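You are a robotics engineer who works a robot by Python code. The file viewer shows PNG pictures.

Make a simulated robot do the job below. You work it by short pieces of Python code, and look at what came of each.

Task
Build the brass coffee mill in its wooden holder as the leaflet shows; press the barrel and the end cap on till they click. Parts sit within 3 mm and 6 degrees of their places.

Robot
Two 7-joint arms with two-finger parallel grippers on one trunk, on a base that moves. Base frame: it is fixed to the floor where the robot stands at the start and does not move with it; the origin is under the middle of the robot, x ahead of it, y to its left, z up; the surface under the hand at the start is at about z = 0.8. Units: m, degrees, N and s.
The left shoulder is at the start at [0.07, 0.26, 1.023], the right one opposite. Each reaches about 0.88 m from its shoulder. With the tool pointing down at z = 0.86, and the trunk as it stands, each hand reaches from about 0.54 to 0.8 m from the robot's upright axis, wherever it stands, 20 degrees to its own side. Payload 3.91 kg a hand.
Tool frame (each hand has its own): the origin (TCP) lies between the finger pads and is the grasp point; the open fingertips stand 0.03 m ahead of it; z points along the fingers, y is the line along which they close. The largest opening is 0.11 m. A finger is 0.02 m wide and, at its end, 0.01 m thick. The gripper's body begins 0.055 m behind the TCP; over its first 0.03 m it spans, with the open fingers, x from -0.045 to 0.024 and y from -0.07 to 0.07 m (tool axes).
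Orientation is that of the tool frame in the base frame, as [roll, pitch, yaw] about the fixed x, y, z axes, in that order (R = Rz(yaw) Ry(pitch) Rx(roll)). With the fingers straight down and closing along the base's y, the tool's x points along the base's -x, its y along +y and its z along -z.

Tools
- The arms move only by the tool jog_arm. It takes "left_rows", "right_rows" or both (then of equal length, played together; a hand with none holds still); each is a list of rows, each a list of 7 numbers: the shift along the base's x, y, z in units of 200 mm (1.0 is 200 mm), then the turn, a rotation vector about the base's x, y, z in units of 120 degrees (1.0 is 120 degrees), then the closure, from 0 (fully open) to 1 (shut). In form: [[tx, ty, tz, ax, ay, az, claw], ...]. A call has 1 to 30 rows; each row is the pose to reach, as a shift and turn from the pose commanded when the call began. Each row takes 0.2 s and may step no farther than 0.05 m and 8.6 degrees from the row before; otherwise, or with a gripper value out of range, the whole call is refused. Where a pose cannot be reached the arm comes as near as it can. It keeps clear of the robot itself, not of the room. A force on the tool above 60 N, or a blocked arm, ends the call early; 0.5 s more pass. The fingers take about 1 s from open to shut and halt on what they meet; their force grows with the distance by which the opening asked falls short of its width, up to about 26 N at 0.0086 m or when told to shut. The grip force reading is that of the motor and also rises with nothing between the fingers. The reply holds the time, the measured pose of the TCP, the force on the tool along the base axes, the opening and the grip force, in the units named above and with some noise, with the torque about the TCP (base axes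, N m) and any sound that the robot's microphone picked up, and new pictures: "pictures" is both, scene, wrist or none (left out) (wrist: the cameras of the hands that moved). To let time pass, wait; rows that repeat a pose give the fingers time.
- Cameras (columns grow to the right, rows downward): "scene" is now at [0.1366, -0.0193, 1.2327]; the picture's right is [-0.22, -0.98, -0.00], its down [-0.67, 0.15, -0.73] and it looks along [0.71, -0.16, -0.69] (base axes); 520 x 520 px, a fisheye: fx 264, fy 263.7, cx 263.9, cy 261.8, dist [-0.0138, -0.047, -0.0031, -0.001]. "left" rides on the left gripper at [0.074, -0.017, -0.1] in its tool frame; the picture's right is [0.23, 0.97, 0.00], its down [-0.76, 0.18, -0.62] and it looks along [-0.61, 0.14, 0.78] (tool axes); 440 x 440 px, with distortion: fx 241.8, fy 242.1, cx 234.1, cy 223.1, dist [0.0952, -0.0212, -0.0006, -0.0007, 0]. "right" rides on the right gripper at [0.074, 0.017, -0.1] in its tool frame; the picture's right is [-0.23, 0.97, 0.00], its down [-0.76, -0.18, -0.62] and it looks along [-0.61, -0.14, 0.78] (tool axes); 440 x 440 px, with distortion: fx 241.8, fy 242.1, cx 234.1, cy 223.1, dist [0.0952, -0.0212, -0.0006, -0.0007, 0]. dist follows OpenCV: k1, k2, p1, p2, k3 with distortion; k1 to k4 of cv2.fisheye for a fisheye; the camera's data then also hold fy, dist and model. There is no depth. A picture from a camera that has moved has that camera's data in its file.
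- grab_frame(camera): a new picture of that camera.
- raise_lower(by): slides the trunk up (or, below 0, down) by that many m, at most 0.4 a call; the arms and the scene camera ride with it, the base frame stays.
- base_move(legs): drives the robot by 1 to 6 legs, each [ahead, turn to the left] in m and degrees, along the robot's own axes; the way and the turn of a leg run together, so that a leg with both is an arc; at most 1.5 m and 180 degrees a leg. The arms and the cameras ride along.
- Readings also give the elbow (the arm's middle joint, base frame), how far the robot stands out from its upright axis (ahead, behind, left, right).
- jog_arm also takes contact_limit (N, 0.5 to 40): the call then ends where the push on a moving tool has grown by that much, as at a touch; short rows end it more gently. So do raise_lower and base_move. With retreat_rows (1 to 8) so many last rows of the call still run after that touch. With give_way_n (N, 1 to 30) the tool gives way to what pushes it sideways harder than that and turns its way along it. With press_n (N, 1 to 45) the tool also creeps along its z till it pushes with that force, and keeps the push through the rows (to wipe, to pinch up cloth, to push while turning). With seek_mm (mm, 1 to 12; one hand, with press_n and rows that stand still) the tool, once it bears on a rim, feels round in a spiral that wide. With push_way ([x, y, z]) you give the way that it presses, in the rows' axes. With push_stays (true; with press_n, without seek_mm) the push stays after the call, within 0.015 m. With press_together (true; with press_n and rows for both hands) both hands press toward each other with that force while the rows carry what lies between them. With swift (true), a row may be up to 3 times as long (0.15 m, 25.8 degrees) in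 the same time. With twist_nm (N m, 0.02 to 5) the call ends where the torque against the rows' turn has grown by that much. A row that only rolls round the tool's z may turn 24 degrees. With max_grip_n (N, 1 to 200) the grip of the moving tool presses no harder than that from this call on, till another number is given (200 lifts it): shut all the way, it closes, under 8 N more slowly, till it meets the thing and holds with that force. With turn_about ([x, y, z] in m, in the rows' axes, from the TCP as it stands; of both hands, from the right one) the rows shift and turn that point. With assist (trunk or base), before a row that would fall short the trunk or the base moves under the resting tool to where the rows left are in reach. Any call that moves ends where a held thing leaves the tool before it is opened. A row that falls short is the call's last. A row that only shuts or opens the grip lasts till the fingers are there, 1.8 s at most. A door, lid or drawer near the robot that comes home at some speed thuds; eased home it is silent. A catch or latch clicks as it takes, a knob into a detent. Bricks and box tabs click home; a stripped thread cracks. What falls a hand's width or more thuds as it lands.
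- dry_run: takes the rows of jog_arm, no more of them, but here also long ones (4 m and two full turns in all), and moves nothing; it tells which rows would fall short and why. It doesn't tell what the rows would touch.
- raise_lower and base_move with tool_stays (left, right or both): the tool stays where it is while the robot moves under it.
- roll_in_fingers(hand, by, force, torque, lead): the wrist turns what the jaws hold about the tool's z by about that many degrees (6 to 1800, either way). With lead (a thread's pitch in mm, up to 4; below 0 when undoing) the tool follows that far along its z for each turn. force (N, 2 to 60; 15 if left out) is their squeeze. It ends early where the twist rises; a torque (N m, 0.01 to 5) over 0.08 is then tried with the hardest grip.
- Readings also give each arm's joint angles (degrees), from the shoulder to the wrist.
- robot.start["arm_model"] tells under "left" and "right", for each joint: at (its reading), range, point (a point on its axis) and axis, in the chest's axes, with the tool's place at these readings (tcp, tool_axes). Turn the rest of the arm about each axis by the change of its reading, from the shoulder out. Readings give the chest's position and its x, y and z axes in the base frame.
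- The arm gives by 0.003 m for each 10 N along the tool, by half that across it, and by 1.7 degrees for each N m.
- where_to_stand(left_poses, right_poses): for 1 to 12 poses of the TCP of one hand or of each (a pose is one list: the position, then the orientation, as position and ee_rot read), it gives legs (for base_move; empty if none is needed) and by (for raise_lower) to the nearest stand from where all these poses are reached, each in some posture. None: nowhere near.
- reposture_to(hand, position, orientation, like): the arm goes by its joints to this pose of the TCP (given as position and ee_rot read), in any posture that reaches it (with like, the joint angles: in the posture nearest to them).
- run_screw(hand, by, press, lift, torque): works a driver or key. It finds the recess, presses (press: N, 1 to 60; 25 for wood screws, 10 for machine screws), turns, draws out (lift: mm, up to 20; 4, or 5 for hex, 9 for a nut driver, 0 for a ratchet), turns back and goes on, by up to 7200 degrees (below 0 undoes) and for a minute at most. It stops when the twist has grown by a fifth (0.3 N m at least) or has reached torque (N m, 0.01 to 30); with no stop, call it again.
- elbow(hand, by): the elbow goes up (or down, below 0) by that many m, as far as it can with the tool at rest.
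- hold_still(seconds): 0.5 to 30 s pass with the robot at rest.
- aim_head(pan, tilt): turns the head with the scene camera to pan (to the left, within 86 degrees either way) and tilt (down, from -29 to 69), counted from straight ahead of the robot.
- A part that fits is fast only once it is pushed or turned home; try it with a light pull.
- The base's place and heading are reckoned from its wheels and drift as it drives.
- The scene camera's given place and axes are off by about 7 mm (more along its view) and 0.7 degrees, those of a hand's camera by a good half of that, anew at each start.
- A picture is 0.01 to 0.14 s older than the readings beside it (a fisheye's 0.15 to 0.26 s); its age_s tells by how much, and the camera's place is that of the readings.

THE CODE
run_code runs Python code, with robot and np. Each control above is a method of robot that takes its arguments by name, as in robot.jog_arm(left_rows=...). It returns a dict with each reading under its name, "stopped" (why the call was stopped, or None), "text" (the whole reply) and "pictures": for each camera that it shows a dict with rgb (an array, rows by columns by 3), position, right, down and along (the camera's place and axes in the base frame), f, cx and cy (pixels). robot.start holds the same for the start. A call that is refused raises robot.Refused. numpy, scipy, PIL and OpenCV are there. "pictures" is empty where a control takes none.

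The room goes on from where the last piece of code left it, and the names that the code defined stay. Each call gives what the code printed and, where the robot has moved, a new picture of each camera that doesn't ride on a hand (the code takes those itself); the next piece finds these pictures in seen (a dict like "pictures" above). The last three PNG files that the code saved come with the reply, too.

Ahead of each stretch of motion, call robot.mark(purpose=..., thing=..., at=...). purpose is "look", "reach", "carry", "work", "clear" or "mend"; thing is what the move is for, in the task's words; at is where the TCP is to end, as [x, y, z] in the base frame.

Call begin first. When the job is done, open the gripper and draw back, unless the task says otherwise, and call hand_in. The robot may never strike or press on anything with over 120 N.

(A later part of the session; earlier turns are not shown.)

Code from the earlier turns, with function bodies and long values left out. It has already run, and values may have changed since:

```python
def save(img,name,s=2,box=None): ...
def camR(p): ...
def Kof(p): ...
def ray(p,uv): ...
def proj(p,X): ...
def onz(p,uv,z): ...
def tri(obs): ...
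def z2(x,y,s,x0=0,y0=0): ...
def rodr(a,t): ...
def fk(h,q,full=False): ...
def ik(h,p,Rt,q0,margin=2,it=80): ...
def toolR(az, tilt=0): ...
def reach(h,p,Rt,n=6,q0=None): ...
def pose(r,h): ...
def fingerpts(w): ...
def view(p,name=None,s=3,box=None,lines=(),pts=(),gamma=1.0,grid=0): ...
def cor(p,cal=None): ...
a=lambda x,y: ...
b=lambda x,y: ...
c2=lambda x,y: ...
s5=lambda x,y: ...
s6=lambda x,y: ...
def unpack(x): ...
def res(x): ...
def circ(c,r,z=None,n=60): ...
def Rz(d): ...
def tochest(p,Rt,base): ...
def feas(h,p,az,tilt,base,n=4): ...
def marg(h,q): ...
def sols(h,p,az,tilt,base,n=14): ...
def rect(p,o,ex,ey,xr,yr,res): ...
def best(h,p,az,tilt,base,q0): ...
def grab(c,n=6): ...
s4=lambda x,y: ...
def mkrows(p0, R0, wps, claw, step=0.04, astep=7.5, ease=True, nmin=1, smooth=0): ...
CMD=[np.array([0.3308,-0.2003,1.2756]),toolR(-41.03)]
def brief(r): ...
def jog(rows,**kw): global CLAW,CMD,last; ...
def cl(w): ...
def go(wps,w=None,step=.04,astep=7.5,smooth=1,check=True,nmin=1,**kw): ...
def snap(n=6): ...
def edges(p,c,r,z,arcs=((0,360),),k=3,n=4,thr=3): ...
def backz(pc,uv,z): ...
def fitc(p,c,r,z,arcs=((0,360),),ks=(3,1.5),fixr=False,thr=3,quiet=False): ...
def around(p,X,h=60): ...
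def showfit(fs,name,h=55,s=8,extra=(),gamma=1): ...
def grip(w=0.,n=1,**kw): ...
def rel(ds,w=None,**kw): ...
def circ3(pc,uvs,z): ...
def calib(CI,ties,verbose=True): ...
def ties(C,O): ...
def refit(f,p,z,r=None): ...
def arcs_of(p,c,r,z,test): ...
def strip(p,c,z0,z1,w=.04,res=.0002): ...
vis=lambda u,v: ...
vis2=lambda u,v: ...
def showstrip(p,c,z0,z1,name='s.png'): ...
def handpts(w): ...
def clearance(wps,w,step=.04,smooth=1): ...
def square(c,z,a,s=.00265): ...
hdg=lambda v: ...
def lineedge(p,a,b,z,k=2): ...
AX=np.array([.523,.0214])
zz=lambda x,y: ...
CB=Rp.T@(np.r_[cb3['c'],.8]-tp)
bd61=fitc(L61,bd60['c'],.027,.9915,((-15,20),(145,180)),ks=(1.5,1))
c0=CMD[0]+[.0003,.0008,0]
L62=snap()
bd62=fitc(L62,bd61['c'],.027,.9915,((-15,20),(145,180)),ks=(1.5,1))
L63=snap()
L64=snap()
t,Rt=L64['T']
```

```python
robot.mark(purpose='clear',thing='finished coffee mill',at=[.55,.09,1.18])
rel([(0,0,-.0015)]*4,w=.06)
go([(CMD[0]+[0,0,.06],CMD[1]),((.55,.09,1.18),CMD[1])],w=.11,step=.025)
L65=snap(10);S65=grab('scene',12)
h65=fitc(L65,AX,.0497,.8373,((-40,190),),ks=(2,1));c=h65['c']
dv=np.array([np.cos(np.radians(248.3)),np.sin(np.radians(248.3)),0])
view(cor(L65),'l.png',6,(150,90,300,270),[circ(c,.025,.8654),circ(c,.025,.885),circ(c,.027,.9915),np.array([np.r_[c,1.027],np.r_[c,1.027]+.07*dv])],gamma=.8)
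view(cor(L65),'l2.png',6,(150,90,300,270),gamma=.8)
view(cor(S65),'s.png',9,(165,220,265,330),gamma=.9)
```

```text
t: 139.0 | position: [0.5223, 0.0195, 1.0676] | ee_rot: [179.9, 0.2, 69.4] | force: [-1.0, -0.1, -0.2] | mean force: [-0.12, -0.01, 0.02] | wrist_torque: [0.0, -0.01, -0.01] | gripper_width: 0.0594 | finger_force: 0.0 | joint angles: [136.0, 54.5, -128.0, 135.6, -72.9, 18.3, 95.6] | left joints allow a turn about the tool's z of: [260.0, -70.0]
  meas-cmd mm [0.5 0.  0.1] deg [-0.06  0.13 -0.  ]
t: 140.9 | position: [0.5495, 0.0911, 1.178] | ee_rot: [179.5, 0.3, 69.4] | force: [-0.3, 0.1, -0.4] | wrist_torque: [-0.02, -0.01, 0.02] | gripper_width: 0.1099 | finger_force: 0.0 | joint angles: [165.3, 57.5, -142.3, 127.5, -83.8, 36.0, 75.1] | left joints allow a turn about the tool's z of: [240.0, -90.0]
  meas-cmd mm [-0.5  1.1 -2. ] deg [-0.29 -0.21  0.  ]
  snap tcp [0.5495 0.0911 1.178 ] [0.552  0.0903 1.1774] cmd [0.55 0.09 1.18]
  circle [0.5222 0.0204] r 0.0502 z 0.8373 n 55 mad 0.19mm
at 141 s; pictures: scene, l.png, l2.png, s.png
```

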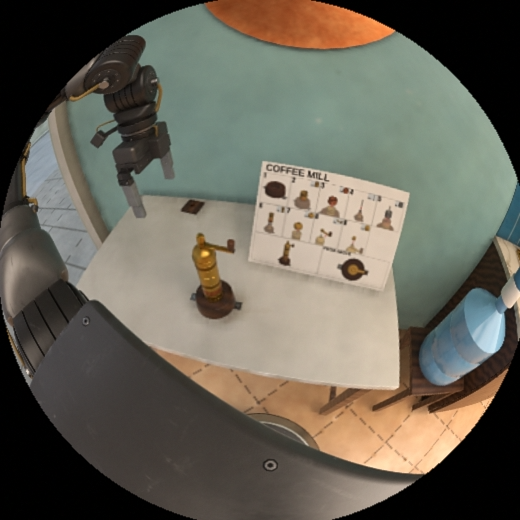

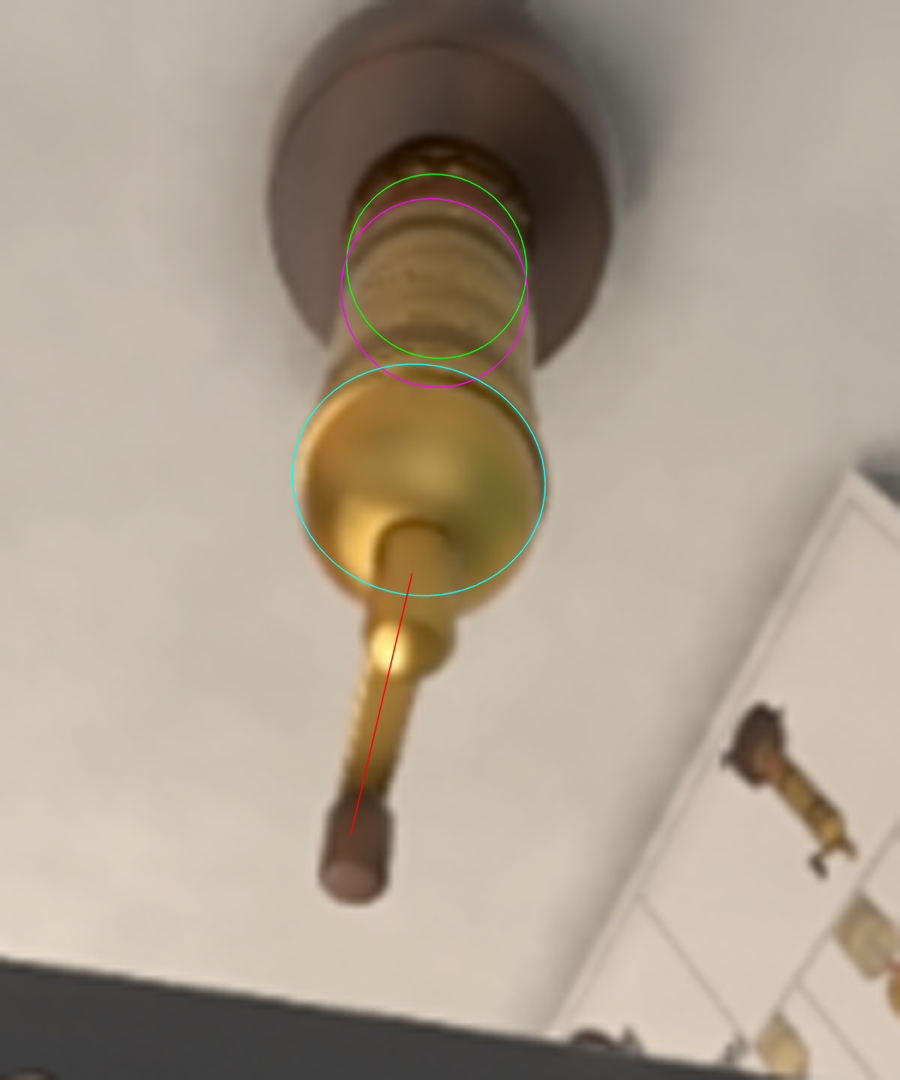

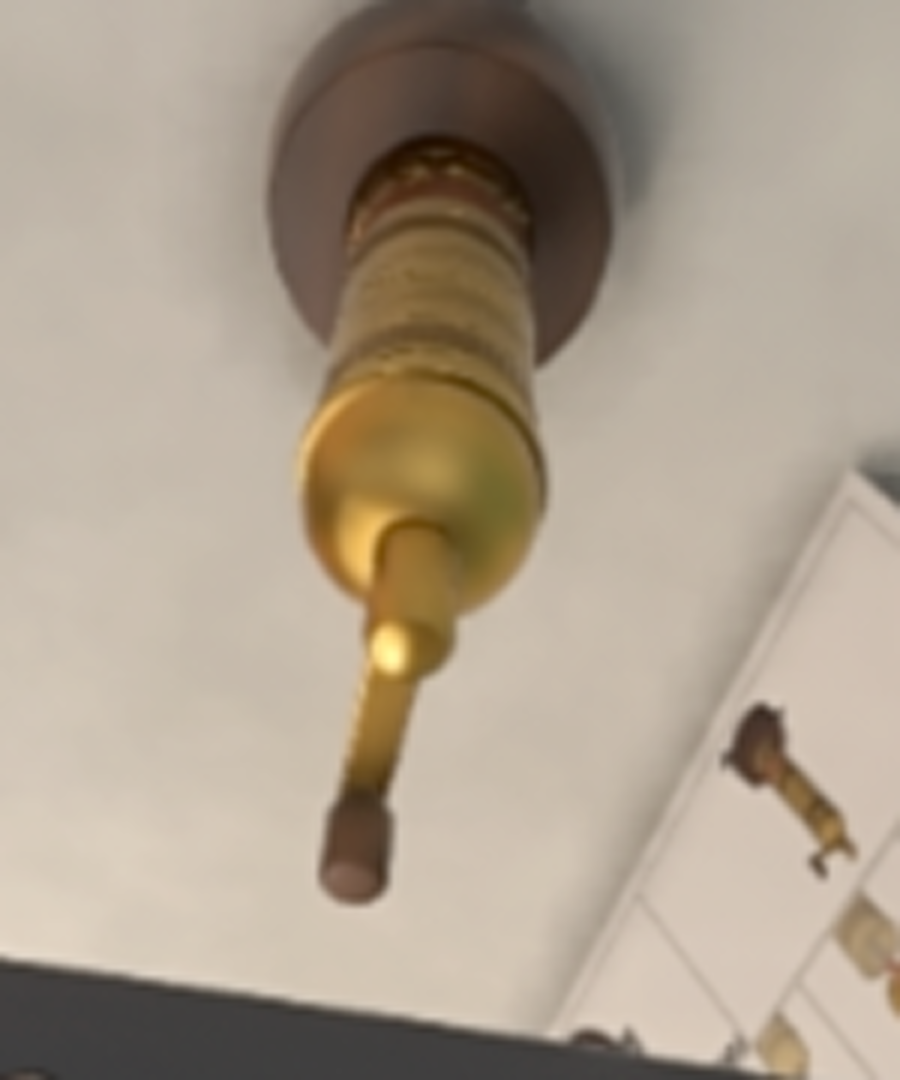

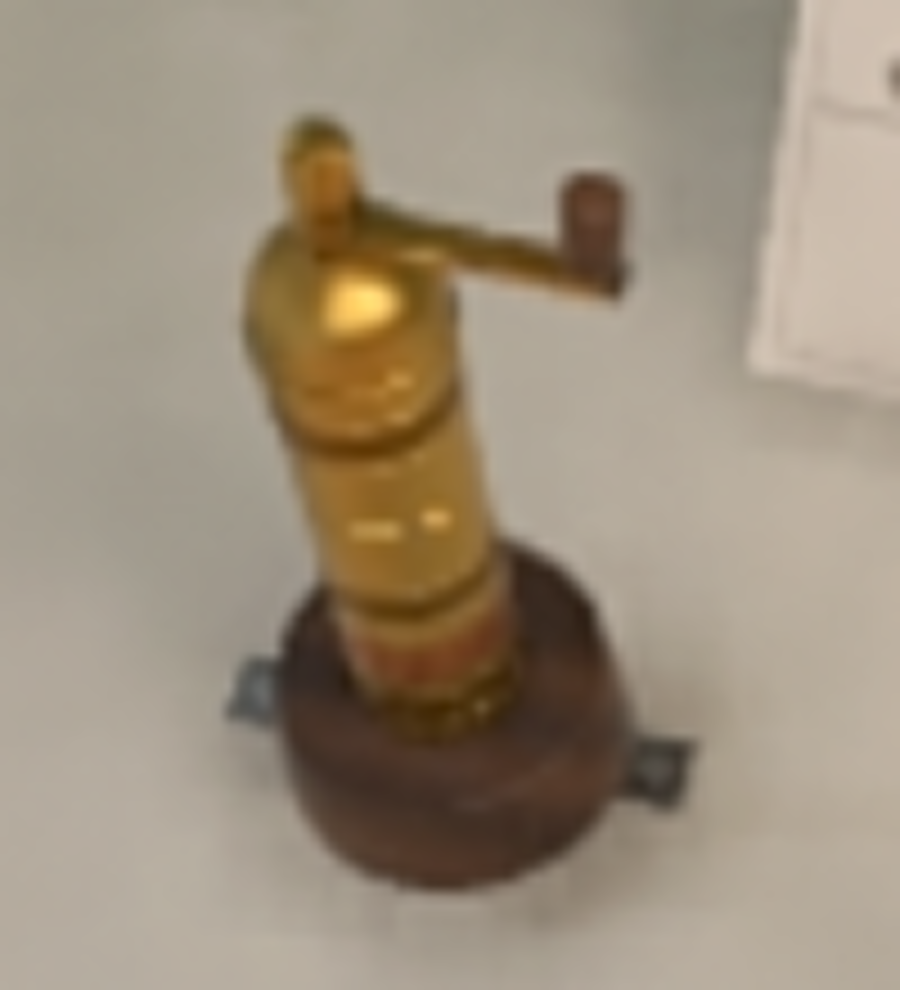

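Request:
hand_in()

```text
Handed in.
```

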